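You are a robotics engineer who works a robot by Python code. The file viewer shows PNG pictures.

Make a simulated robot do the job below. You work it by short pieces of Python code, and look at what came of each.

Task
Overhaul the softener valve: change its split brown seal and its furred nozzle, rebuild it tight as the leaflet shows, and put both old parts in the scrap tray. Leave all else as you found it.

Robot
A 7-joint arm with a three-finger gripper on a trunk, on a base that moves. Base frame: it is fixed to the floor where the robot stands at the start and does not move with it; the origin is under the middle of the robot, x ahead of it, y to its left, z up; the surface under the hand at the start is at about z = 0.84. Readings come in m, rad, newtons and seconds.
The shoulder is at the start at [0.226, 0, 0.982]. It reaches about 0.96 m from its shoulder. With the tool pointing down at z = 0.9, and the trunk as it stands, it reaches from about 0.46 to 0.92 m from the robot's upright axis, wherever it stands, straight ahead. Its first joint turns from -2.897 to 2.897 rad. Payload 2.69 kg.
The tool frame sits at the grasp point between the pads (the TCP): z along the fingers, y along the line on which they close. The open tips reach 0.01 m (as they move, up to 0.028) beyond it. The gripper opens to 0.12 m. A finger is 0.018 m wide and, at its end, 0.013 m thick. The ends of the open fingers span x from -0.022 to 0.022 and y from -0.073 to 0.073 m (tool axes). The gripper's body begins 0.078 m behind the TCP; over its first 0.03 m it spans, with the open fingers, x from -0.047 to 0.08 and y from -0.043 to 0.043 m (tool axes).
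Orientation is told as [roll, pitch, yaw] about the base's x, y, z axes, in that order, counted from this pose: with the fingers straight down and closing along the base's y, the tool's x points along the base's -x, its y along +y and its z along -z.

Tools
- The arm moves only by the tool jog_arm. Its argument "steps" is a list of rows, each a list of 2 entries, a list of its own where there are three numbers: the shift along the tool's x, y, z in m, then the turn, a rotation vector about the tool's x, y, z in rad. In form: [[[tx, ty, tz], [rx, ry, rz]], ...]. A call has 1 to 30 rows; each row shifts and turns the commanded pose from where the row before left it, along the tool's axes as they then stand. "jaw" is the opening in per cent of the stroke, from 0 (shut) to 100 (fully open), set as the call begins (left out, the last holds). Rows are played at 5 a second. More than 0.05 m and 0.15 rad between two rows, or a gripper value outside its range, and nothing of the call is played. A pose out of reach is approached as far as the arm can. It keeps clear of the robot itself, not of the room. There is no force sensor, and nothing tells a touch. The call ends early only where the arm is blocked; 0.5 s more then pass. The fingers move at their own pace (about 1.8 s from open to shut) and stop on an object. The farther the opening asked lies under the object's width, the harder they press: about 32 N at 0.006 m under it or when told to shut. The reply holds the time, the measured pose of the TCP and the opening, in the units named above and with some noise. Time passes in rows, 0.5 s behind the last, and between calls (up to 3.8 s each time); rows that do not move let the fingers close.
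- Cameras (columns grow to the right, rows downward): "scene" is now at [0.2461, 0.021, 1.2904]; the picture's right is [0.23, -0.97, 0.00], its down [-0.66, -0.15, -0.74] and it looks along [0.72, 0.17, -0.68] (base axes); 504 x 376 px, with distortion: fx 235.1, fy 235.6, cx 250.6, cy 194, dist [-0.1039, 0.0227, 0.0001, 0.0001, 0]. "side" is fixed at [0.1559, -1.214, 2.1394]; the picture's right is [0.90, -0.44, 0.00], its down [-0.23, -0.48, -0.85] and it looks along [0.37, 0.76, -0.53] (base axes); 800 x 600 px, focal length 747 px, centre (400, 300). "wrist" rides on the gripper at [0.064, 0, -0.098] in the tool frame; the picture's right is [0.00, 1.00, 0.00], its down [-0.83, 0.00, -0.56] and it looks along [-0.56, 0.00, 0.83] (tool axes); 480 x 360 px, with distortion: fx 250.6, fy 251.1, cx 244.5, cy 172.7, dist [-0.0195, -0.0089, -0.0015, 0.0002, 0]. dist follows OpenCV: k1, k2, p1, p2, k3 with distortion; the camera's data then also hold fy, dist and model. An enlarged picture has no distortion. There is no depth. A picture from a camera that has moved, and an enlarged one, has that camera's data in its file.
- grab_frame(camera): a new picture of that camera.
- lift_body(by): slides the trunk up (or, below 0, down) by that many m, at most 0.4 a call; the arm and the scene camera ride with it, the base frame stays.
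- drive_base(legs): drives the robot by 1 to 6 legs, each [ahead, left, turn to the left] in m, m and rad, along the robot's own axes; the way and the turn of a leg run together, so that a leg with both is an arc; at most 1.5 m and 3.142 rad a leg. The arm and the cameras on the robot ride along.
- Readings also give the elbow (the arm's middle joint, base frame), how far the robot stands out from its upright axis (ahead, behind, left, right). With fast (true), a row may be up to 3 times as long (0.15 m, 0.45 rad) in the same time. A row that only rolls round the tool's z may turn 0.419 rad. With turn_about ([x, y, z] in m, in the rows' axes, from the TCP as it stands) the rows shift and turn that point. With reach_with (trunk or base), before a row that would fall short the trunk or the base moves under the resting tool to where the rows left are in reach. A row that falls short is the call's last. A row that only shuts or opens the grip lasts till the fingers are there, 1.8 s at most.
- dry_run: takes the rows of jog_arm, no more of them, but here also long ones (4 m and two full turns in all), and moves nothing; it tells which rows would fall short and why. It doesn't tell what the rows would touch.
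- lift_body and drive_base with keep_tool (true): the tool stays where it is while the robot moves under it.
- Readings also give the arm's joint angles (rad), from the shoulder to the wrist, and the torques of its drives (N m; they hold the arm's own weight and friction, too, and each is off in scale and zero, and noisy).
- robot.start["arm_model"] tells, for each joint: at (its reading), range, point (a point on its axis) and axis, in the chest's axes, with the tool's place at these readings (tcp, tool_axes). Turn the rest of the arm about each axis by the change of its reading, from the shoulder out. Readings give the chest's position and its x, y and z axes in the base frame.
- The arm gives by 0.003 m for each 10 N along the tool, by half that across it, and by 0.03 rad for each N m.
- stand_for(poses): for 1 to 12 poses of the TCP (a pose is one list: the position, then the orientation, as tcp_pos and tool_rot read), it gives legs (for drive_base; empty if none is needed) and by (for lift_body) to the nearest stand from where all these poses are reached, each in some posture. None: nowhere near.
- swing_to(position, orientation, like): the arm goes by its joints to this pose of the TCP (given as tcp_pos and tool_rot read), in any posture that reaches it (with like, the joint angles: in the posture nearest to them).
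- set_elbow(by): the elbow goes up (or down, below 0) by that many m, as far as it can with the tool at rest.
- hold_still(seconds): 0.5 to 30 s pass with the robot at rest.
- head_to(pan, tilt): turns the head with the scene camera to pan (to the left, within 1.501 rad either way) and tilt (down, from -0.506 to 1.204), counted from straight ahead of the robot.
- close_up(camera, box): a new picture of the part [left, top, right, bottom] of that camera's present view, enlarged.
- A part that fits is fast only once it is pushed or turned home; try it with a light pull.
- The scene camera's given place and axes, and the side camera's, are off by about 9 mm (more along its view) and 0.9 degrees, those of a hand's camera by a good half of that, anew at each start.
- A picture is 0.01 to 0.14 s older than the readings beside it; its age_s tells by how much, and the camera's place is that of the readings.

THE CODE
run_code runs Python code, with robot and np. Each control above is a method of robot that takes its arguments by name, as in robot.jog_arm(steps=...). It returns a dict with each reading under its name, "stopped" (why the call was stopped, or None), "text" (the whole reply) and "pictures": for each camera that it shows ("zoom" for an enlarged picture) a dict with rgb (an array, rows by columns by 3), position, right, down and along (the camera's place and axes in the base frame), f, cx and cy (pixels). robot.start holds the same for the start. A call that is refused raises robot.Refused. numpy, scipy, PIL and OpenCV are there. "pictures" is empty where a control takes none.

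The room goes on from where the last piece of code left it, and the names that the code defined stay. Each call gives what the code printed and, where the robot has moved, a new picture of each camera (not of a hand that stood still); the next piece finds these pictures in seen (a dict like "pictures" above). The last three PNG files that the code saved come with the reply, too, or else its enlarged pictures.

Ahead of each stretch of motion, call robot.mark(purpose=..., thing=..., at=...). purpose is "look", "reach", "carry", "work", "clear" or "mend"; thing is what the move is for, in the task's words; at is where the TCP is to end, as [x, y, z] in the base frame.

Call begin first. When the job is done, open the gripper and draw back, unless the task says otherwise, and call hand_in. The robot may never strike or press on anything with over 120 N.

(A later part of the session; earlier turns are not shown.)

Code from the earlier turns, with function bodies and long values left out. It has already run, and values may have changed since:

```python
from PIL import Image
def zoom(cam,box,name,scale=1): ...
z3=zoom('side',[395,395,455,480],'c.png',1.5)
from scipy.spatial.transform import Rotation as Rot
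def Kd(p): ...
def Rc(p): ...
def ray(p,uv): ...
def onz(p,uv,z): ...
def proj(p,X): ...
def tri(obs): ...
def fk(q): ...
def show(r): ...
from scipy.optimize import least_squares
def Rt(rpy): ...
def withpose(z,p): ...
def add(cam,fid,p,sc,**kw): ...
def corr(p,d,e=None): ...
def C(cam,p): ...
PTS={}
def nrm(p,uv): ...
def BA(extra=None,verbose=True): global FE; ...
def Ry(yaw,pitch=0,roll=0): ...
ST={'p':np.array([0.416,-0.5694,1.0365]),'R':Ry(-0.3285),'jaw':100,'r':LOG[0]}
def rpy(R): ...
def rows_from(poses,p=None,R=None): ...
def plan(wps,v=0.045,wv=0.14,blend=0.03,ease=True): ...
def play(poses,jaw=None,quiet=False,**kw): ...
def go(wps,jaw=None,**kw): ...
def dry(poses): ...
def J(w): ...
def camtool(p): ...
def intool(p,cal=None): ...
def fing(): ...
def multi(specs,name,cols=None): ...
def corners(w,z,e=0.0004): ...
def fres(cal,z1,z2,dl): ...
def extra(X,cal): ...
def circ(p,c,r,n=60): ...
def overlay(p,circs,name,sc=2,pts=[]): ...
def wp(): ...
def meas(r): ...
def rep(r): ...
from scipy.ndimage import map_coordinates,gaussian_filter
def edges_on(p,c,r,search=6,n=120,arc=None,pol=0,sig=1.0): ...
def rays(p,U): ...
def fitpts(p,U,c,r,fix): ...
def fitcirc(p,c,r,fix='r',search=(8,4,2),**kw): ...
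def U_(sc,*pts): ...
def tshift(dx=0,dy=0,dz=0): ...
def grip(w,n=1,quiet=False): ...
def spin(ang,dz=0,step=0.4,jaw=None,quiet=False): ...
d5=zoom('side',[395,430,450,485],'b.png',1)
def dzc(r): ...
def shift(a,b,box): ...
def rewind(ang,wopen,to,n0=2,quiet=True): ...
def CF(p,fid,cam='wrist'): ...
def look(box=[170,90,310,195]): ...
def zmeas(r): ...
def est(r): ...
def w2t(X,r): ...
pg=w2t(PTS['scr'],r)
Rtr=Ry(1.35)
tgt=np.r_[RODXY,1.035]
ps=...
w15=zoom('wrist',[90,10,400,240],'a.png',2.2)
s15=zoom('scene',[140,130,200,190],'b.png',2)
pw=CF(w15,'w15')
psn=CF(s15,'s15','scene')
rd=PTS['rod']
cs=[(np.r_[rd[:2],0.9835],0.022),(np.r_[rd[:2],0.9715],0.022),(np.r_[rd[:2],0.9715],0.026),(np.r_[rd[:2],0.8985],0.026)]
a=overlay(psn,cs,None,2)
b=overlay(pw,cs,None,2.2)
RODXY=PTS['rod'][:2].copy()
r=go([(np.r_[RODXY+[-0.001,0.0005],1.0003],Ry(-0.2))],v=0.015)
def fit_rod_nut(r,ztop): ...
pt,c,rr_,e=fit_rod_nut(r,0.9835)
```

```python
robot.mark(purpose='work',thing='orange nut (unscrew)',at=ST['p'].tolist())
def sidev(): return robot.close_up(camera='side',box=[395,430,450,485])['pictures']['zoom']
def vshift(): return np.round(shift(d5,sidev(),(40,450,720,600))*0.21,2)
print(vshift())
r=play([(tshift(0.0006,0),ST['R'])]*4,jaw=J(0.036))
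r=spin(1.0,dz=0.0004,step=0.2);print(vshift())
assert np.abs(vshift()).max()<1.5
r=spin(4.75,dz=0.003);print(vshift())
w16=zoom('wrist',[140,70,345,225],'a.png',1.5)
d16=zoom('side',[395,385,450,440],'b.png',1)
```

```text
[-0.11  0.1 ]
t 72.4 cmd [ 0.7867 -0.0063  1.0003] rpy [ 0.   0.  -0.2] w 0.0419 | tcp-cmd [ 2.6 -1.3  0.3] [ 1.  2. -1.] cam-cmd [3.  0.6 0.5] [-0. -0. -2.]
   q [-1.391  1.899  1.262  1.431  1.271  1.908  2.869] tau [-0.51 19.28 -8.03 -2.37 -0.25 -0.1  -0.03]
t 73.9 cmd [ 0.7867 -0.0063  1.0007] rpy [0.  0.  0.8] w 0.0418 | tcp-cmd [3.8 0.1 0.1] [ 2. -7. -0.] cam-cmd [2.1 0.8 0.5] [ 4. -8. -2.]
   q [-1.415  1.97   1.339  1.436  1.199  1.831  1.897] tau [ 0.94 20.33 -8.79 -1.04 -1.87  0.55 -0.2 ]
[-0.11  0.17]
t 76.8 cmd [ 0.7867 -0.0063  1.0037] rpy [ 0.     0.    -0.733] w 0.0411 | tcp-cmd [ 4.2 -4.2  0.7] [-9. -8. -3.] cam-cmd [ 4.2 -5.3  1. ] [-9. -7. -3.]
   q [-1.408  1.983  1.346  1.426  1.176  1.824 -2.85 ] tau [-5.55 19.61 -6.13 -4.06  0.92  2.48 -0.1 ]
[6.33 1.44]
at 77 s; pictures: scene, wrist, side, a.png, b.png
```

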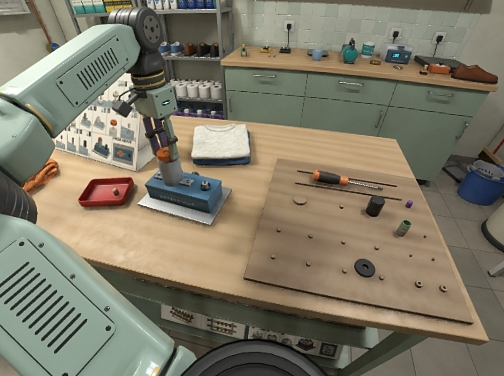

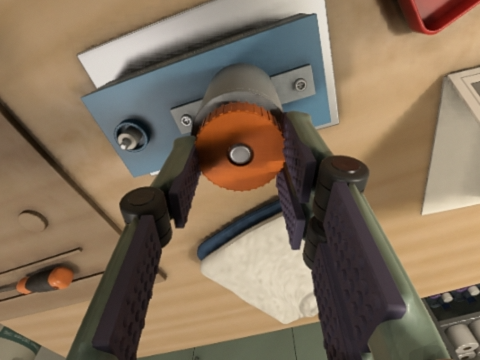

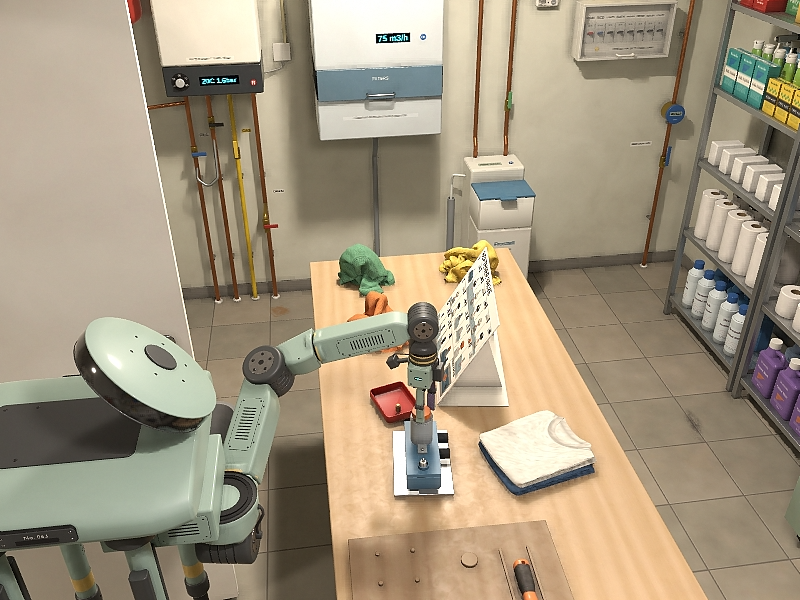

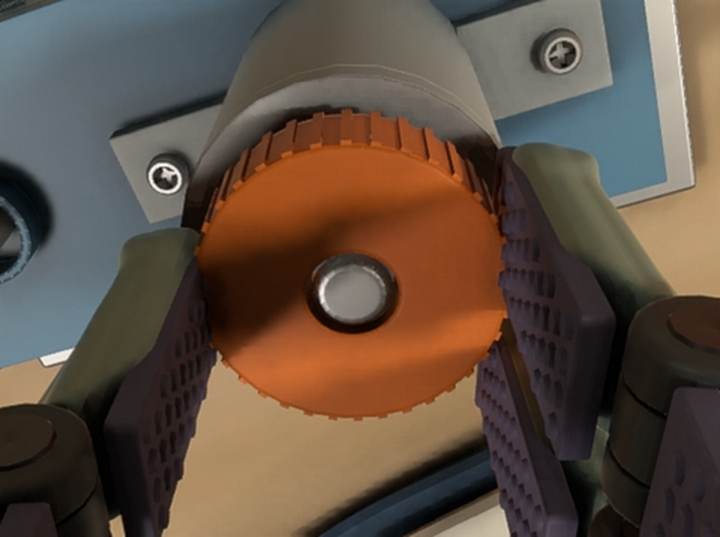

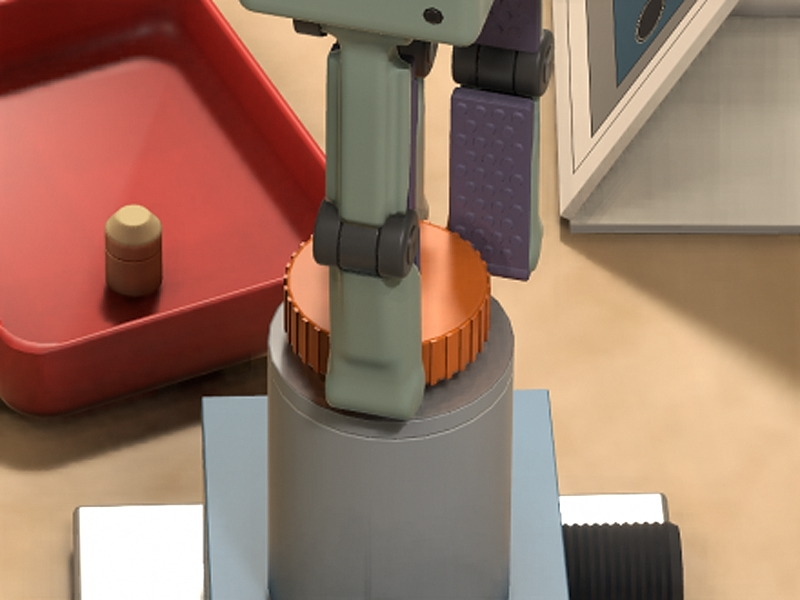

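```python
ZB=0.8985
VP0=np.array([0.7883,-0.0069,np.arctan2(-0.471,0.882)])   # x,y,yaw ; valve frame: X=far side, Y=long axis (left), z=world z
def V2W(X,vp=None):
    vp=VP if vp is None else vp;X=np.array(X,float);c,s=np.cos(vp[2]),np.sin(vp[2])
    return np.stack([vp[0]+c*X[...,0]-s*X[...,1],vp[1]+s*X[...,0]+c*X[...,1],X[...,2]],-1)
def W2V(X,vp=None):
    vp=VP if vp is None else vp;X=np.array(X,float);c,s=np.cos(vp[2]),np.sin(vp[2]);dx=X[...,0]-vp[0];dy=X[...,1]-vp[1]
    return np.stack([c*dx+s*dy,-s*dx+c*dy,X[...,2]],-1)
VP=VP0.copy()
for n in('blkNR','blkNL','blkFR','pltFR','pltNL','scA','scB','pin','tabANR','tabAFR'): print(n,W2V(PTS[n])*1000)
hb=0.0396;a0=-0.1198;a1=0.0645
def seg(A,B,n): 
    t=np.linspace(0.04,0.96,n)[:,None];A=np.array(A);B=np.array(B);return A+(B-A)*t,np.tile((B-A)/np.linalg.norm(B-A),(n,1))
def mk(segs): return np.vstack([s_[0] for s_ in segs]),np.vstack([s_[1] for s_ in segs])
BLK=mk([seg((-hb,a0,ZB),(-hb,a1,ZB),70),seg((hb,a0,ZB),(hb,a1,ZB),70),seg((-hb,a0,ZB),(hb,a0,ZB),50),seg((-hb,a1,ZB),(hb,a1,ZB),50)])
def bluemask(img):
    f=img.astype(float)+3;return np.log(f[...,2]/f[...,0])
def line_obs(p,X,T,search):
    u=proj(p,X);t=proj(p,X+T*0.001)-u;nn=np.c_[t[:,1],-t[:,0]];nn/=np.linalg.norm(nn,axis=1)[:,None]
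    H,W=p['rgb'].shape[:2]
    ok=(u[:,0]>search+2)&(u[:,0]<W-search-3)&(u[:,1]>search+2)&(u[:,1]<H-search-3)&(((X-p['position'])@p['along'])>0.03)
    img=gaussian_filter(np.sqrt(p['rgb'].astype(float)+4),(0.8,0.8,0));bm=gaussian_filter(bluemask(p['rgb']),1)
    s_=np.arange(-search,search+.01,0.25);Q=u[:,None]+nn[:,None]*s_[None,:,None]
    V=np.stack([map_coordinates(img[...,k],[Q[...,1],Q[...,0]],order=1,mode='nearest') for k in range(3)],-1)
    G=np.linalg.norm(np.gradient(V,axis=1),axis=2);k=G.argmax(1);ok&=(k>0)&(k<len(s_)-1)&(G.max(1)>0.08)
    E=Q[np.arange(len(u)),k]
    cen=proj(p,X.mean(0))[0]
    inward=np.sign(((cen-E)*nn).sum(1))[:,None]*nn;I=E+inward*3
    gi=map_coordinates(gaussian_filter(np.log((p['rgb'][...,1]+3.)/(p['rgb'][...,0]+3.)),1),[I[:,1],I[:,0]],order=1,mode='nearest')
    ok&=(map_coordinates(bm,[I[:,1],I[:,0]],order=1,mode='nearest')>0.2)&(gi>0.1)
    return ok,E,nn
def track_world(pics,vp,search=(12,5,2.5)):
    vp=vp.copy()
    for s_ in search:
        ob=[]
        for p in pics:
            X=V2W(BLK[0],vp);T=(V2W(BLK[0]+BLK[1],vp)-X);ok,E,nn=line_obs(p,X,T,s_);ob.append((p,ok,E,nn))
        def f(x): return np.concatenate([((proj(p,V2W(BLK[0][ok],x))-E[ok])*nn[ok]).sum(1) for p,ok,E,nn in ob if ok.any()])
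        so=least_squares(f,vp,loss='cauchy',f_scale=max(0.5,s_/5),x_scale=[.001,.001,.01]);vp=so.x
    return vp,len(so.fun),round(float(np.median(np.abs(so.fun))),2)
sdref=C('side',z3)
vref=track_world([sdref],VP0,(4,2.5));print('ref',vref)
sdn=C('side',robot.close_up(camera='side',box=[395,415,455,490])['pictures']['zoom'])
vnew=track_world([sdn],VP0+[0.001,-0.004,0.05],(25,12,5,2.5));print(vnew)
def showblk(p,vp,name,sc=1): overlay(p,[],name,sc,pts=V2W(BLK[0][::5],vp))
showblk(sdn,vnew[0],'a.png')
pt=intool(w16);c,rr_,e=fitcirc(pt,[0,0,0.0185],0.0221,'z',search=(8,4,2));print(c*1000,rr_,e)
overlay(pt,[(c,rr_)],'b.png',1.5);
```

```text
blkNR [ -39.711  -119.7923  898.4402]
blkNL [-39.7484  64.426  898.4915]
blkFR [  39.4166 -119.8552  898.3837]
pltFR [  68.7584 -133.9238  848.7183]
pltNL [-69.1908  83.3565 849.2381]
scA [ -0.1954 -45.1845 908.6686]
scB [ -0.6302  44.8084 908.9529]
pin [ -0.0586 -95.2045 922.6607]
tabANR [-10.8739 -55.2475 904.7222]
tabAFR [ 10.6593 -55.062  904.4308]
ref (array([ 0.8283, -0.0261, -0.4739]), 6, 0.1)
Traceback (most recent call last):
  File "code47", line 45, in <module>
    vnew=track_world([sdn],VP0+[0.001,-0.004,0.05],(25,12,5,2.5));print(vnew)
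  File "code47", line 40, in track_world
    so=least_squares(f,vp,loss='cauchy',f_scale=max(0.5,s_/5),x_scale=[.001,.001,.01]);vp=so.x
  File "code47", line 39, in f
    def f(x): return np.concatenate([((proj(p,V2W(BLK[0][ok],x))-E[ok])*nn[ok]).sum(1) for p,ok,E,nn in ob if ok.any()])
                     ~~~~~~~~~~~~~~^^^^^^^^^^^^^^^^^^^^^^^^^^^^^^^^^^^^^^^^^^^^^^^^^^^^^^^^^^^^^^^^^^^^^^^^^^^^^^^^^^^^^
ValueError: need at least one array to concatenate
at 77 s; pictures: 189_zoom.png
```

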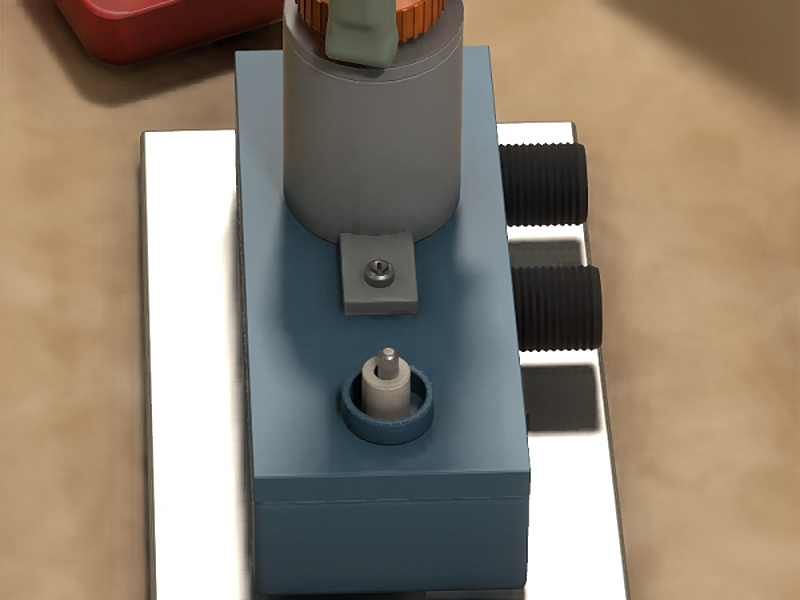

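```python
def line_obs(p,X,T,search,cen):
    u=proj(p,X);t=proj(p,X+T*0.001)-u;nn=np.c_[t[:,1],-t[:,0]];nn/=np.linalg.norm(nn,axis=1)[:,None]
    H,W=p['rgb'].shape[:2]
    ok=(u[:,0]>search+2)&(u[:,0]<W-search-3)&(u[:,1]>search+2)&(u[:,1]<H-search-3)&(((X-p['position'])@p['along'])>0.03)
    if 'prep' not in p:
        f=p['rgb'].astype(float);p['prep']=(gaussian_filter(np.sqrt(f+4),(0.8,0.8,0)),gaussian_filter(np.log((f[...,2]+3)/(f[...,0]+3)),1),gaussian_filter(np.log((f[...,1]+3)/(f[...,0]+3)),1))
    img,bm,gm=p['prep']
    s_=np.arange(-search,search+.01,0.25);Q=u[:,None]+nn[:,None]*s_[None,:,None]
    V=np.stack([map_coordinates(img[...,k],[Q[...,1],Q[...,0]],order=1,mode='nearest') for k in range(3)],-1)
    G=np.linalg.norm(np.gradient(V,axis=1),axis=2)
    inw=np.sign(((proj(p,X+(cen-X)*0.02)-u)*nn).sum(1))[:,None]*nn;I=Q+inw[:,None]*3
    blue=(map_coordinates(bm,[I[...,1],I[...,0]],order=1,mode='nearest')>0.08)&(map_coordinates(gm,[I[...,1],I[...,0]],order=1,mode='nearest')>0.05)
    G2=G*blue;k=G2.argmax(1);i=np.arange(len(u));ok&=(k>0)&(k<len(s_)-1)&(G2.max(1)>0.05)
    ok&=(G[i,k]>=G[i,np.clip(k+1,0,len(s_)-1)])&(G[i,k]>=G[i,np.clip(k-1,0,None)])
    return ok,Q[i,k],nn
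def track_world(pics,vp,search=(12,5,2.5)):
    vp=vp.copy();v0=vp.copy()
    for s_ in search:
        ob=[]
        for p in pics:
            X=V2W(BLK[0],vp);T=(V2W(BLK[0]+BLK[1],vp)-X);ok,E,nn=line_obs(p,X,T,s_,X.mean(0));ob.append((p,ok,E,nn))
        def f(x): return np.concatenate([((proj(p,V2W(BLK[0][ok],x))-E[ok])*nn[ok]).sum(1) for p,ok,E,nn in ob if ok.any()]+[(x-v0)/[.02,.02,.2]])
        so=least_squares(f,vp,loss='cauchy',f_scale=max(0.5,s_/5),x_scale=[.001,.001,.01]);vp=so.x
    return vp,len(so.fun),round(float(np.median(np.abs(so.fun))),2)
vref=track_world([sdref],VP0,(4,2.5));print('ref',vref,VP0)
vnew=track_world([sdn],VP0+[0.001,-0.004,0.05],(20,12,5,2.5));print(vnew)
def showblk(p,vp,name,sc=1): overlay(p,[],name,sc,pts=V2W(BLK[0][::5],vp))
showblk(sdn,vnew[0],'a.png')
pt=intool(w16);c,rr_,e=fitcirc(pt,[0,0,0.0185],0.0221,'z',search=(8,4,2));print(c*1000,rr_,e)
overlay(pt,[(c,rr_)],'b.png',1.5);
```

```text
ref (array([ 0.7881, -0.007 , -0.4937]), 201, 0.68) [ 0.7883 -0.0069 -0.4905]
(array([ 0.7886, -0.0097, -0.4332]), 203, 0.47)
[ 0.2911  0.4239 18.5   ] 0.021720478440148565 0.196
at 77 s; pictures: a.png, b.png
```

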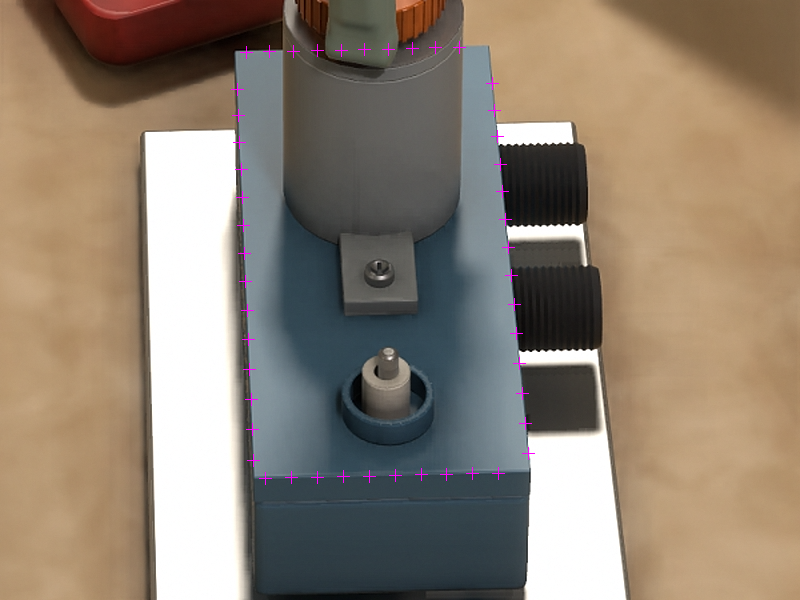

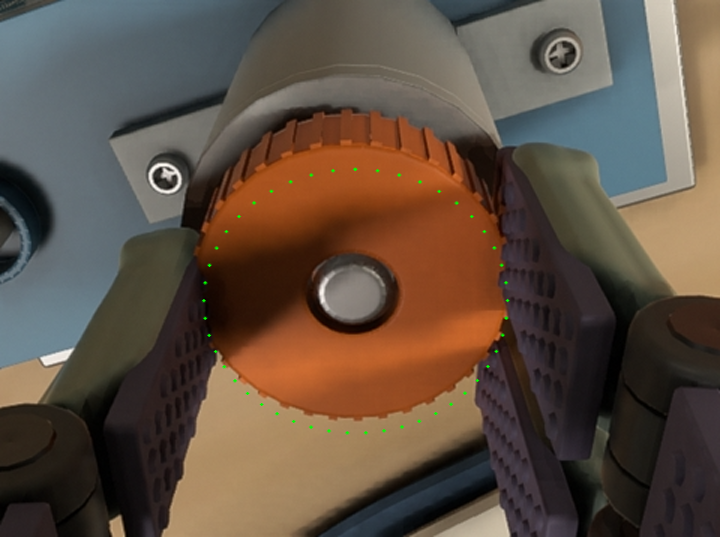

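```python
VP=VP0+(vnew[0]-vref[0]);print(VP)
c,_,e=fitpts(pt,U_(1.5,(198,268),(506,268),(352,146),(352,418),(240,376),(466,376),(250,176),(452,176)),[0,0,0.017],0.0221,'r');print(c*1000,e)
c,rr_,e=fitcirc(pt,c,0.0221,'r',search=(3,2));print(c*1000,rr_,e)
c2,rr_,e=fitcirc(pt,c,0.0062,'z',search=(3,2));print(c2*1000,rr_,e)
print('rod in tool by readings',w2t(np.r_[VP[:2],0.9855],r)*1000)
def track_cam(p,r=None,search=(14,6,3,2),vp=None,prior=(0.002,0.004)):
    """p: corrected wrist picture (world pose); refines the camera pose on the block's edges"""
    e=np.zeros(6);X=V2W(BLK[0],vp);T=V2W(BLK[0]+BLK[1],vp)-X;Z=np.zeros(6)
    line_obs(p,X,T,2,X.mean(0))
    for s_ in search:
        ok,E,nn=line_obs(corr(p,Z,e),X,T,s_,X.mean(0))
        f=lambda x:np.r_[((proj(corr(p,Z,x),X[ok])-E[ok])*nn[ok]).sum(1)/2.5,x[:3]/prior[0],x[3:]/prior[1]]
        so=least_squares(f,e,loss='cauchy',f_scale=max(0.4,s_/8),x_scale=0.001);e=so.x
    return corr(p,Z,e),e,int(ok.sum()),round(float(np.median(np.abs(so.fun[:-6]))*2.5),2)
def toolpose(pc):
    t=intool(pc);R=Rc(pc)@Rc(t).T;return pc['position']-R@t['position'],R
pf=C('wrist',look([60,0,400,255]));pc,e,n,m=track_cam(pf);print(e*1000,n,m)
tp,tR=toolpose(pc);print('tool by vision',tp,'rod in tool',tR.T@(np.r_[VP[:2],0.9855]-tp)*1000)
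showblk(pc,VP,'a.png',2)
overlay(pt,[(c,0.0221),(c2,rr_)],'b.png',1.5);
```

```text
[ 0.7889 -0.0096 -0.43  ]
[ 2.665   0.0028 19.5277] 0.06876374703297661
[ 3.261  -0.0021 18.8418] 0.0221 0.155
[ 3.2277 -0.0667 18.8418] 0.006601205218930241 0.057
rod in tool by readings [ 2.6795 -0.2856 19.0326]
[ 0.372  -0.3427 -0.5012  0.3114  0.5327 -0.242 ] 182 0.25
tool by vision [ 0.7912 -0.0119  1.0042] rod in tool [ 3.4695  0.1629 18.6544]
at 77 s; pictures: a.png, b.png
```

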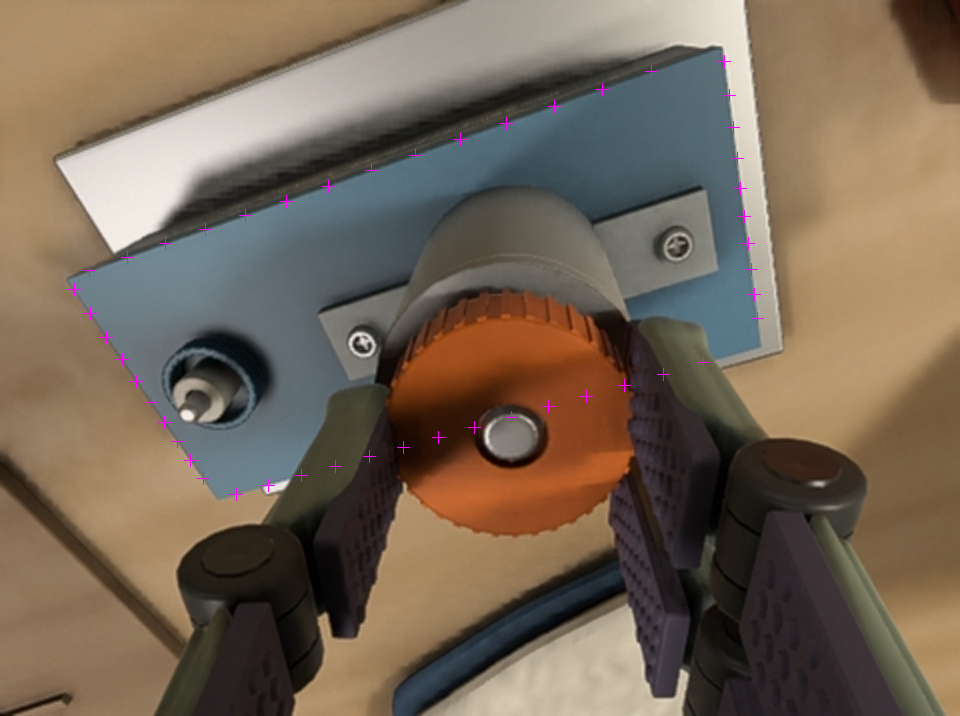

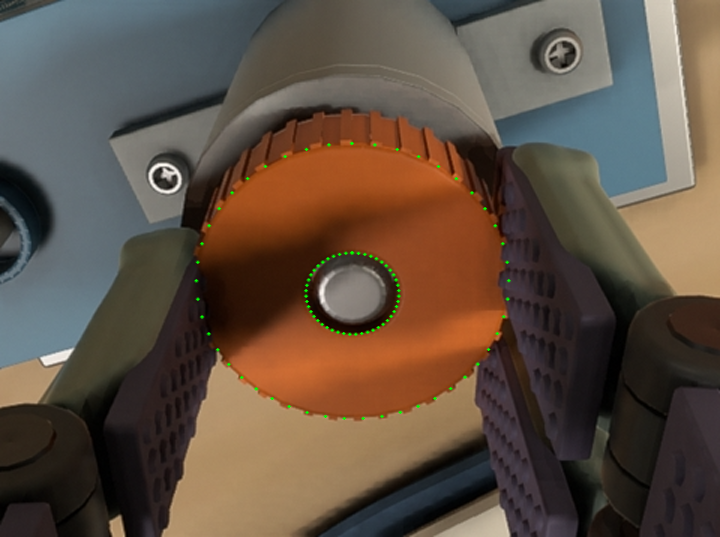

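```python
SIDE0=VP0-vref[0]
def upd_valve(search=(8,4,2.5),quiet=False):
    global VP
    p=C('side',robot.close_up(camera='side',box=[395,415,455,490])['pictures']['zoom'])
    v,n,m=track_world([p],VP-SIDE0,search)
    if n>90:
        d=v+SIDE0-VP;VP=v+SIDE0
        if not quiet: print('valve',VP,'moved',np.round(d*1000,1),n,m)
    else: print('valve hidden',n)
def vis(box=[40,0,440,300],quiet=True):
    pc,e,n,m=track_cam(C('wrist',look(box)));tp,tR=toolpose(pc)
    if not quiet or n<50 or m>0.6: print('vis',np.round(e*1000,1),n,m)
    global PC;PC=pc
    return tp,tR
def vtool(Xv,tpR=None):
    tp,tR=vis() if tpR is None else tpR;return tR.T@(V2W(np.array(Xv))-tp)
def spin_about(ang,e,cen,dz=0,step=0.38,quiet=False):
    n=int(np.ceil(abs(ang)/step));R=ST['R'].copy();z=ST['p'][2];ps=[]
    c0=(ST['p']+R@np.r_[e[:2],0])[:2]
    for i in range(n):
        Ri=R@Rot.from_rotvec([0,0,-ang*(i+1)/n]).as_matrix();k=min(1,(i+1)/2)
        ps.append((np.r_[c0+(cen-c0)*k-(Ri@np.r_[e[:2],0])[:2],z+dz*(i+1)/n],Ri))
    return play(ps,quiet=quiet)
ZN=0.9855
r=rewind(-5.7,0.056,np.r_[VP[:2]+[-0.0013,0.0005],ZN+0.0168],quiet=False)
upd_valve()
tp,tR=vis(quiet=False);e=vtool([0,0,ZN],(tp,tR));print('rod in tool',e*1000,'bias',(tp-ST['p'])*1000)
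```

```text
t 80.5 cmd [ 0.7876 -0.0091  1.0023] rpy [ 0.    0.   -0.15] w 0.0559 | tcp-cmd [ 2.  -1.2 -0.5] [-4. -0. -4.] cam-cmd [ 2.9 -0.7  0.8] [-6. -1. -5.]
   q [-1.374  1.871  1.229  1.429  1.299  1.936  2.81 ] tau [-0.87 20.35 -8.16 -2.2  -0.3  -0.05 -0.06]
valve [ 0.7888 -0.0097 -0.4294] moved [-0.  -0.   0.5] 200 0.46
vis [ 9.7 -0.6  0.3 -0.3 54.9  4.7] 164 0.3
rod in tool [ 5.6258 -0.2147 14.9637] bias [ 7.69   -1.0595 -2.1579]
at 80 s; pictures: scene, wrist, side, 193_zoom.png, 194_zoom.png
```

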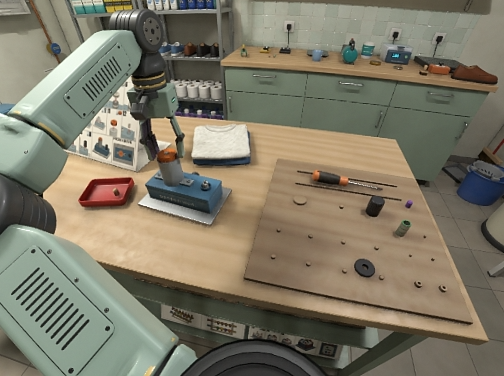

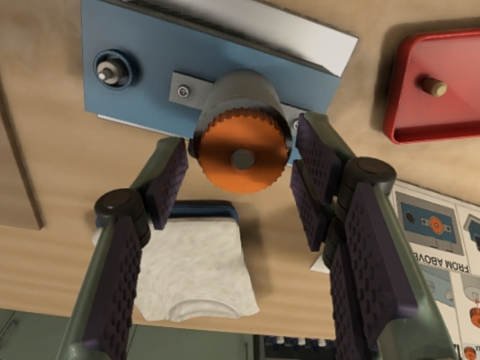

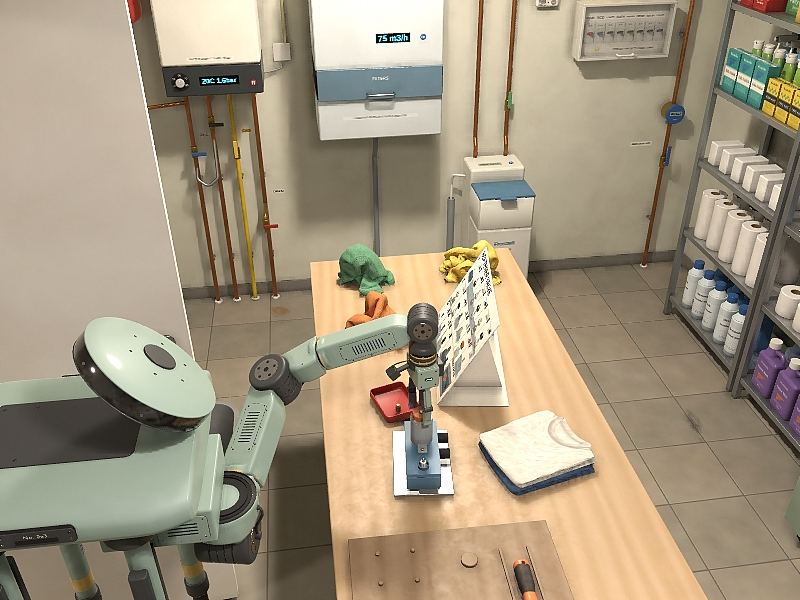

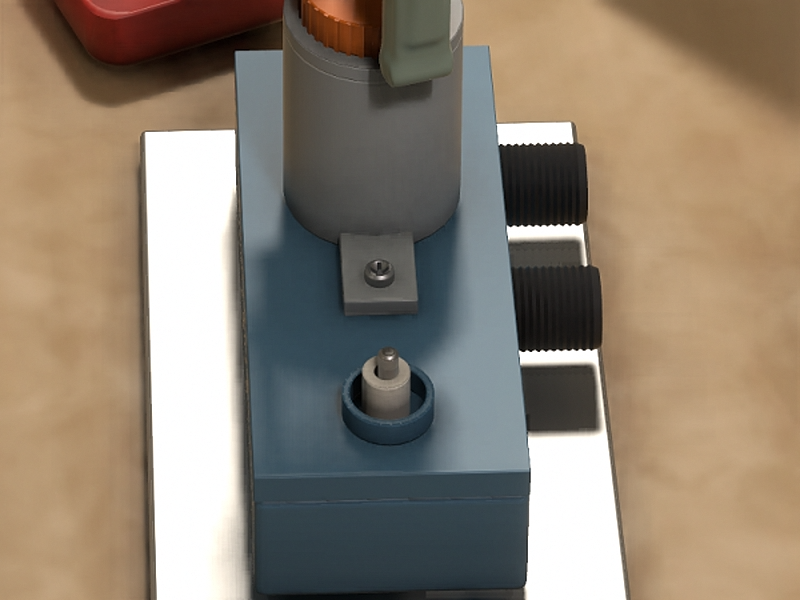

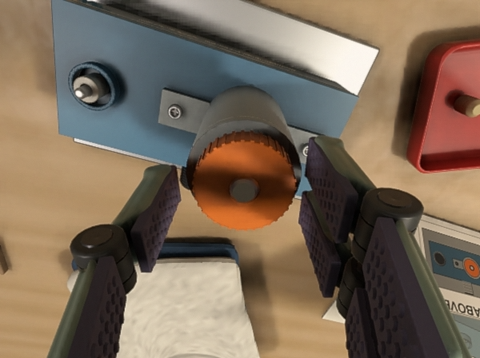

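```python
def tiny(): Image.new('RGB',(8,8)).save('z.png')
def track_cam(p,r=None,search=(5,3,2,1.5),vp=None,prior=(0.0012,0.002)):
    e=np.zeros(6);X=V2W(BLK[0],vp);T=V2W(BLK[0]+BLK[1],vp)-X;Z=np.zeros(6)
    line_obs(p,X,T,2,X.mean(0));k=max(1,p['f']/330)
    for s_ in search:
        s_=s_*k
        ok,E,nn=line_obs(corr(p,Z,e),X,T,s_,X.mean(0))
        if ok.sum()<8: return p,e,0,9
        def f(x):
            d=((proj(corr(p,Z,x),X[ok])-E[ok])*nn[ok]).sum(1);c_=max(0.4,s_/4)
            return np.r_[np.sign(d)*c_*np.sqrt(np.log1p((d/c_)**2))/1.2,x[:3]/prior[0],x[3:]/prior[1]]
        so=least_squares(f,e,x_scale=0.001);e=so.x
    return corr(p,Z,e),e,int(ok.sum()),round(float(np.median(np.abs(so.fun[:-6]))*1.2),2)
tp,tR=vis(quiet=False);e=vtool([0,0,ZN],(tp,tR));print('rod in tool',e*1000,'bias',(tp-ST['p'])*1000)
def nutfit(z):
    pt=intool(look([170,90,315,200]));c,rr_,e_=fitcirc(pt,z,0.0066,'z',search=(8,4,2));return c,rr_,e_
print(nutfit(e))
showblk(PC,VP,'a.png',2)
```

```text
vis [-0.8 -1.  -0.8 -0.8  0.9  2.6] 156 0.26
rod in tool [ 0.905   1.1601 16.7499] bias [ 2.0154 -1.6982 -0.0426]
(array([0.0024, 0.0014, 0.0167]), np.float64(0.006309076118640915), np.float64(0.067))
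at 80 s; pictures: a.png
```

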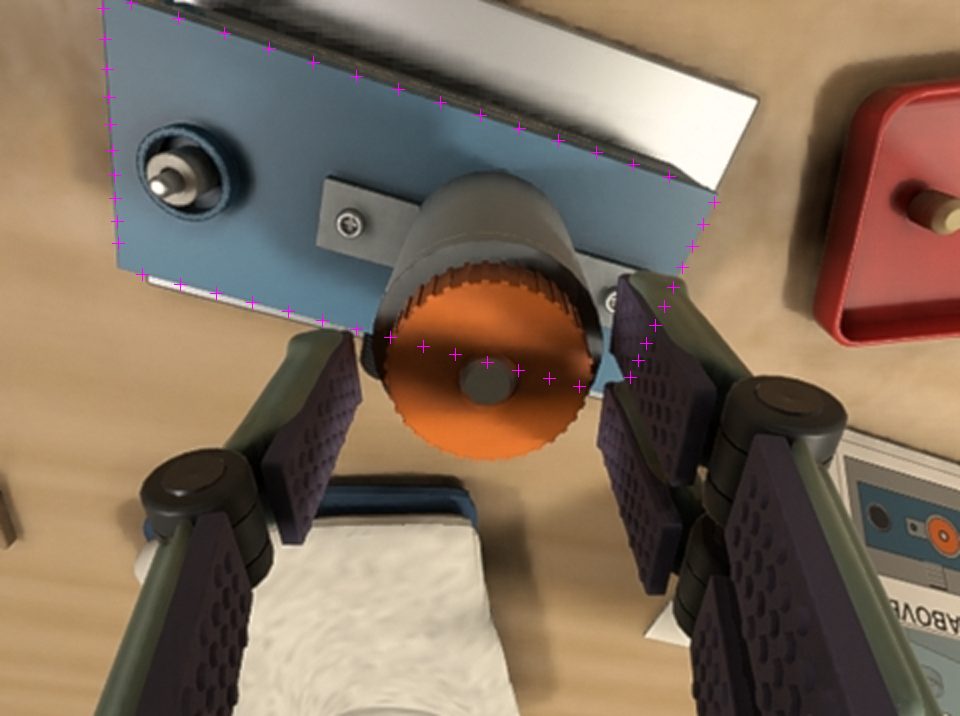

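```python
pt=intool(look([170,90,315,200]))
c,rr_,e_=fitcirc(pt,e,0.0221,'r',search=(6,3,2));print(c*1000,e_)
c1,rr_,e_=fitcirc(pt,e,0.0221,'z',search=(6,3,2));print(c1*1000,rr_,e_)
overlay(pt,[(e,0.0221),(e,0.0066)],'a.png',2);
```

```text
[ 0.6562  1.1781 18.813 ] 0.108
[ 0.8059  1.3135 16.7499] 0.0226117345396692 0.124
at 80 s; pictures: a.png
```

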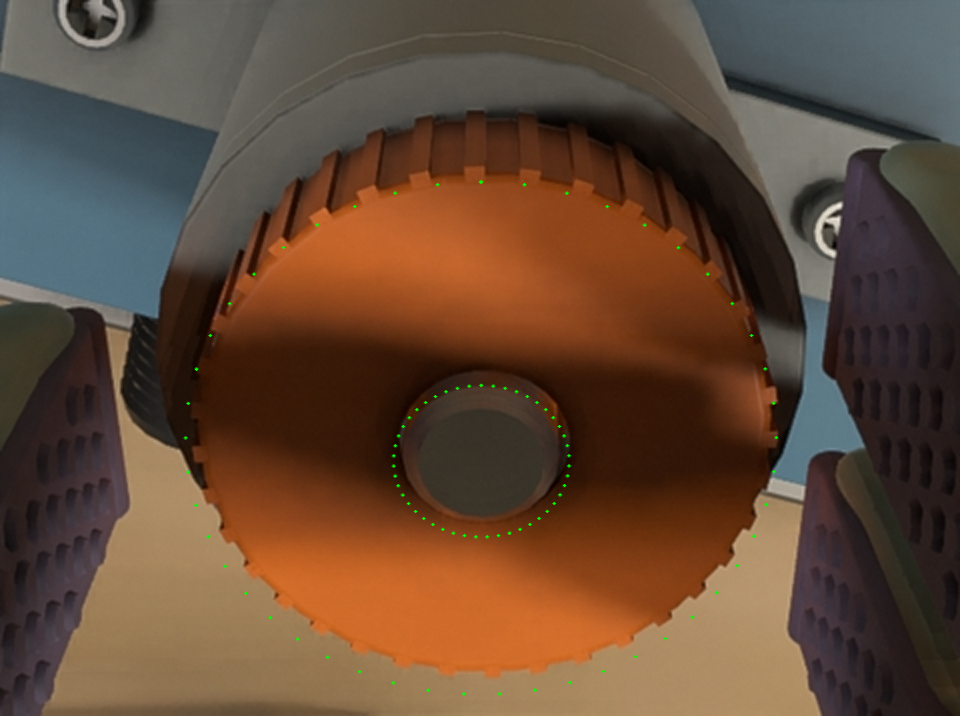

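```python
s17=zoom('scene',[140,130,200,190],'a.png',2)
d17=zoom('side',[395,385,450,440],'b.png',1.3)
Image.fromarray(np.hstack([s15['rgb'][100:250,150:330],s17['rgb'][100:250,150:330]])).resize((1440,600),Image.LANCZOS).save('a.png')
```

```text
at 80 s; pictures: b.png, a.png
```

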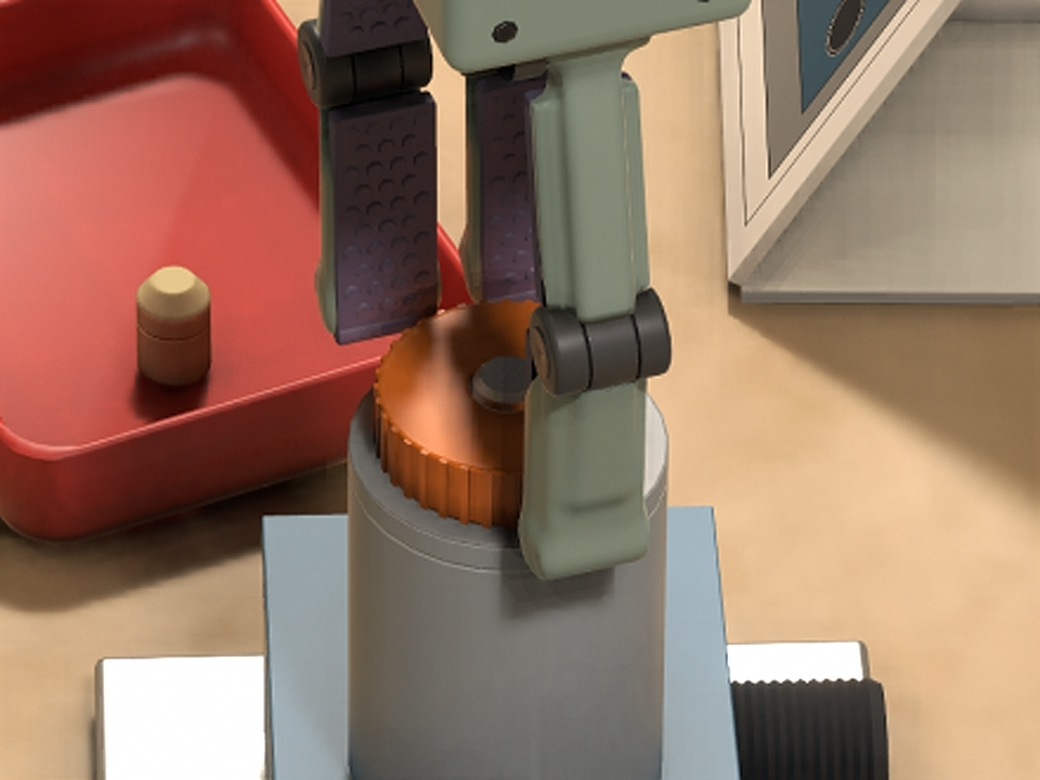

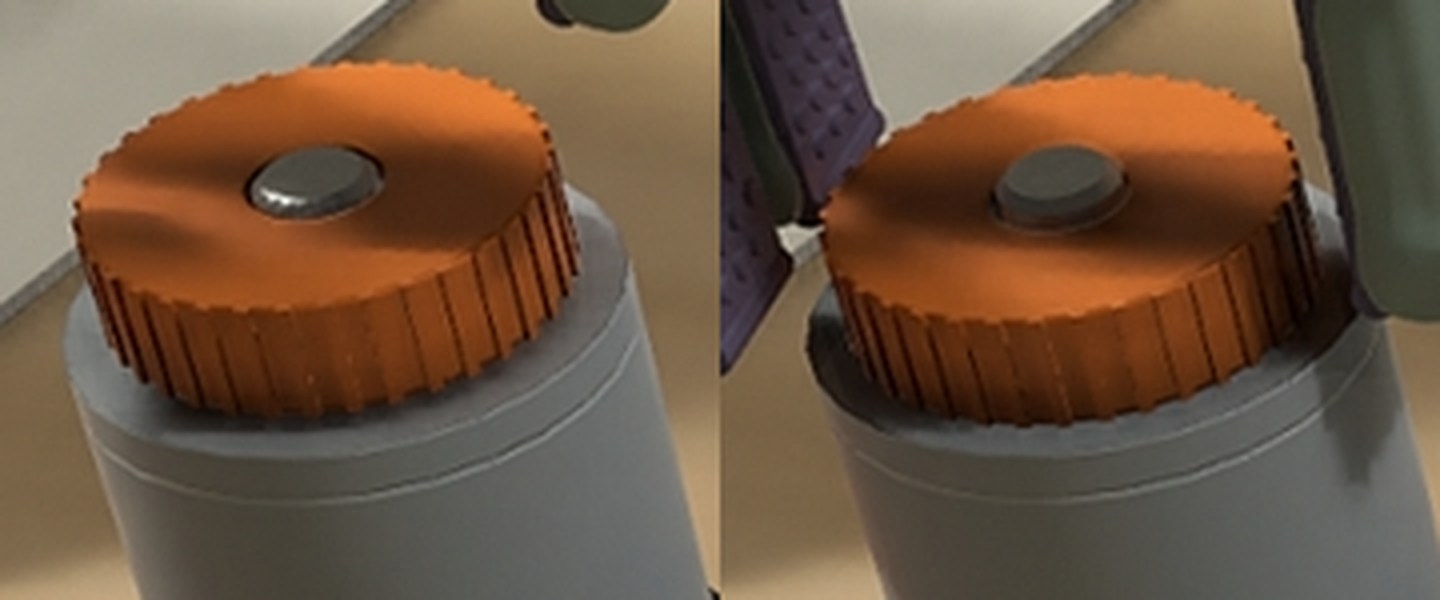

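```python
r=play([(tshift(0.0007,0.001,0.0025),ST['R'])]*3,jaw=J(0.037))
robot.mark(purpose='carry',thing='orange nut',at=[0.693,-0.4425,0.877])
r=go([(ST['p']+[0,0,0.004],ST['R'])],v=0.002)
tp,tR=vis(quiet=False);print('tool',tp,'rod',vtool([0,0,0.984],(tp,tR))*1000)
upd_valve()
d17=zoom('side',[395,385,450,440],'b.png',1)
```

```text
t 81.2 cmd [ 0.787  -0.008   0.9998] rpy [ 0.    0.   -0.15] w 0.0416 | tcp-cmd [ 2.5 -1.4  3.2] [-5. -3. -5.] cam-cmd [ 3.4 -0.5  2.3] [-5. -4. -5.]
   q [-1.379  1.868  1.229  1.435  1.3    1.932  2.812] tau [-0.62 18.75 -6.79 -1.16 -0.46  0.02 -0.07]
t 82.1 cmd [ 0.787  -0.008   1.0038] rpy [ 0.    0.   -0.15] w 0.0416 | tcp-cmd [ 2.6 -1.4 -0.3] [-5. -3. -3.] cam-cmd [ 3.5 -0.4 -1.3] [-4. -3. -5.]
   q [-1.379  1.869  1.227  1.433  1.3    1.934  2.81 ] tau [-0.93 21.88 -9.59 -2.06 -0.56  0.56 -0.06]
vis [-1.2 -1.1 -0.8 -0.9  0.8  1. ] 170 0.15
tool [ 0.7892 -0.0096  1.0017] rod [ 0.4344 -0.0484 17.6902]
valve [ 0.7889 -0.0096 -0.4293] moved [0.  0.  0.2] 203 0.49
at 82 s; pictures: scene, wrist, side, b.png
```

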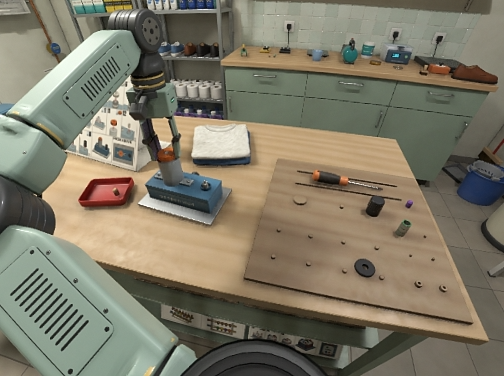

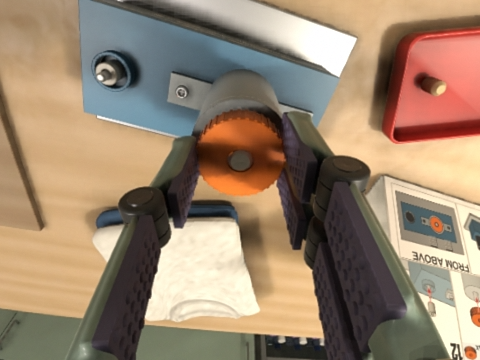

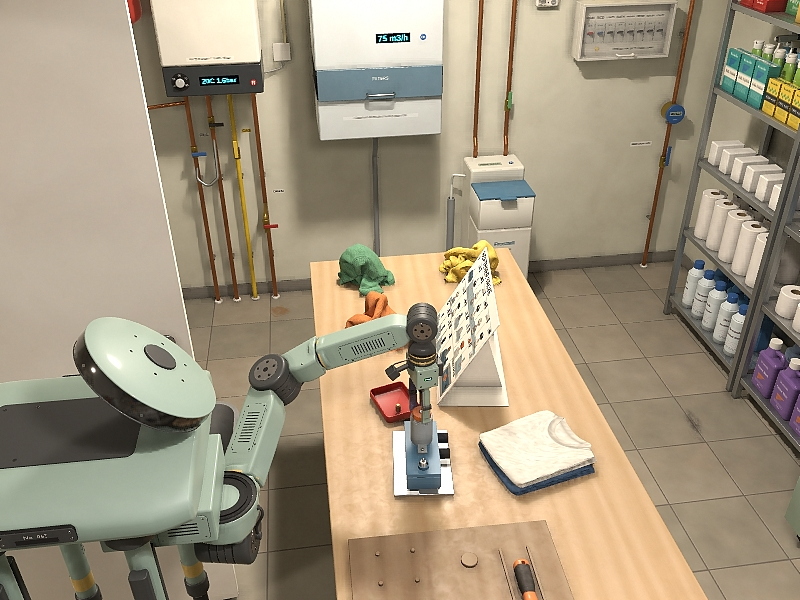

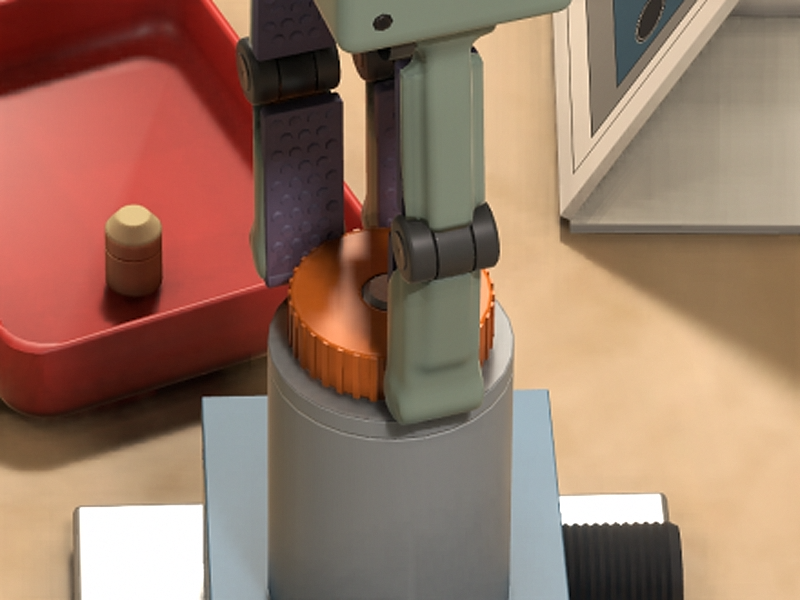

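```python
print(fitcirc(intool(look([170,90,315,200])),[0.0005,0,0.018],0.0221,'r',search=(8,4,2)))
cen=VP[:2]-np.array([0.0018,-0.001])
r=spin_about(0.8,np.array([0.0004,0]),cen,dz=0.003,step=0.27)
tp,tR=vis(quiet=False);print('tool',tp,'rod',vtool([0,0,0.984],(tp,tR))*1000)
upd_valve()
w18=zoom('wrist',[170,90,315,200],'a.png',1.6)
d18=zoom('side',[395,385,450,440],'b.png',1)
```

```text
(array([ 0.0003, -0.    ,  0.0185]), 0.0221, np.float64(0.091))
t 83.5 cmd [ 0.7874 -0.0084  1.0068] rpy [0.   0.   0.65] w 0.0424 | tcp-cmd [0.7 0.3 0. ] [ 5.  0. -3.] cam-cmd [ 2.1 -1.8  0.1] [ 3. -1. -3.]
   q [-1.391  1.932  1.285  1.424  1.241  1.89   2.028] tau [-0.29 20.31 -8.18 -3.28 -0.13  0.02  0.01]
vis [-0.5  0.2 -0.9  0.   0.5  0.1] 70 0.23
tool [ 0.789  -0.0099  1.006 ] rod [ 0.0065  0.3054 22.0214]
valve [ 0.7889 -0.0095 -0.4288] moved [-0.   0.1  0.4] 201 0.48
at 84 s; pictures: scene, wrist, side, a.png, b.png
```

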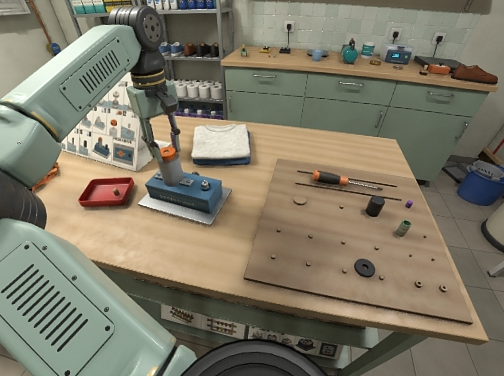

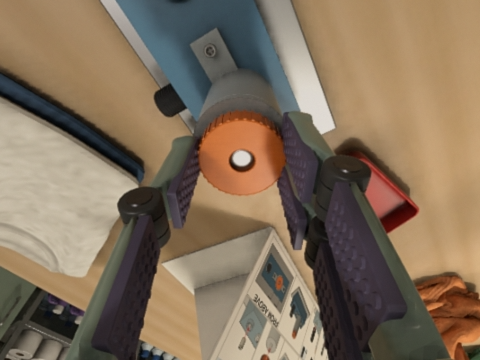

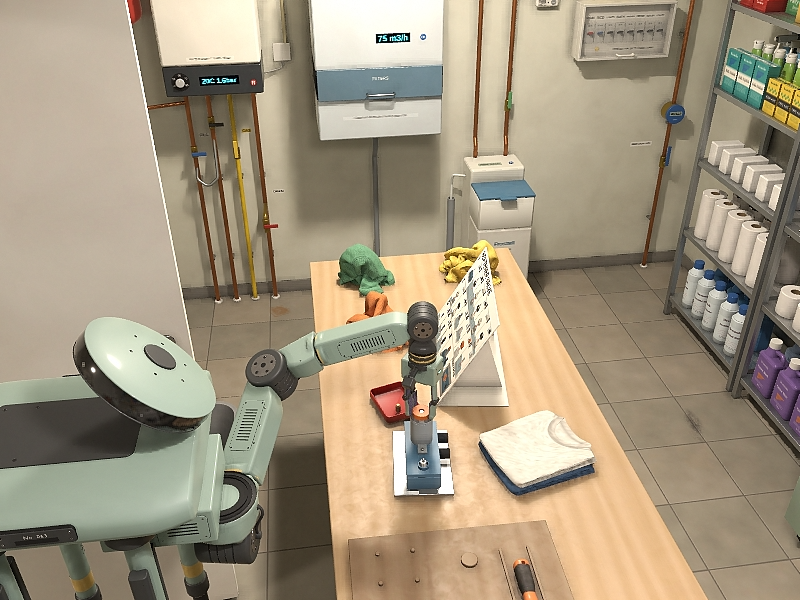

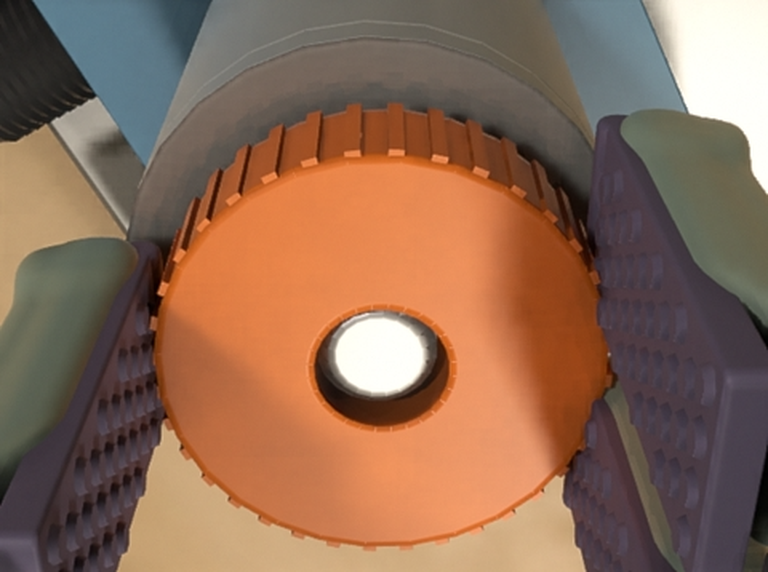

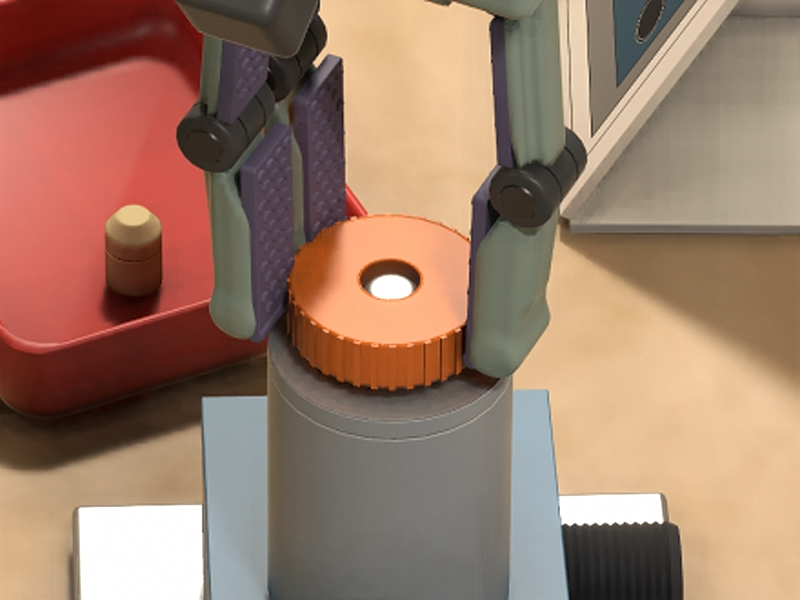

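```python
pt=intool(w18);cN,_,e_=fitcirc(pt,[0.0003,0.0003,0.0185],0.0221,'r',search=(5,3,2));print(cN*1000,e_)
print(fitcirc(pt,cN,0.0063,'z',search=(3,2)))
p0=ST['p'].copy();R_=ST['R'].copy();Rm=Ry(2.8)
pm=np.r_[PTS['sm'][:2]+[-0.0012,0.0005],0.897]
r=go([(p0+[0,0,0.012],R_,0.006),(p0+[0,-0.01,0.03],R_,0.015),(np.array([0.76,-0.15,1.03]),Ry(1.4)),(np.r_[pm[:2],0.95],Rm),(pm,Rm,0.025)],blend=0.012,wv=0.25)
def held(c,rad,box=[150,80,335,215],fix='r',**kw):
    pt=intool(look(box));c,rr_,e_=fitcirc(pt,c,rad,fix,search=(6,3,2),**kw);print('held',np.round(c*1000,2),round(rr_*1000,2),e_);return pt,c
pt,cN=held(cN,0.0221)
pg=w2t(PTS['sm'],r);print('peg',pg*1000)
overlay(pt,[(cN,0.0221),(pg,0.0048)],'a.png',2);
```

```text
[-0.6208  0.874  20.0746] 0.085
(array([-0.001 ,  0.0009,  0.0201]), np.float64(0.006515758836500647), np.float64(0.03))
Traceback (most recent call last):
  File "code56", line 6, in <module>
    r=go([(p0+[0,0,0.012],R_,0.006),(p0+[0,-0.01,0.03],R_,0.015),(np.array([0.76,-0.15,1.03]),Ry(1.4)),(np.r_[pm[:2],0.95],Rm),(pm,Rm,0.025)],blend=0.012,wv=0.25)
  File "code12", line 54, in go
    def go(wps,jaw=None,**kw): return play(plan(wps,**kw),jaw)
                                      ~~~~^^^^^^^^^^^^^^^^^^^^
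  File "code12", line 40, in play
    r=robot.jog_arm(**a);ST['p'],ST['R']=ch[-1];ST['r']=r;r['cmd']=(ST['p'].copy(),ST['R'].copy());LOG.append(r)
Refused: row 5 steps farther than a row can; nothing moved
at 84 s; pictures: scene, wrist, side
```

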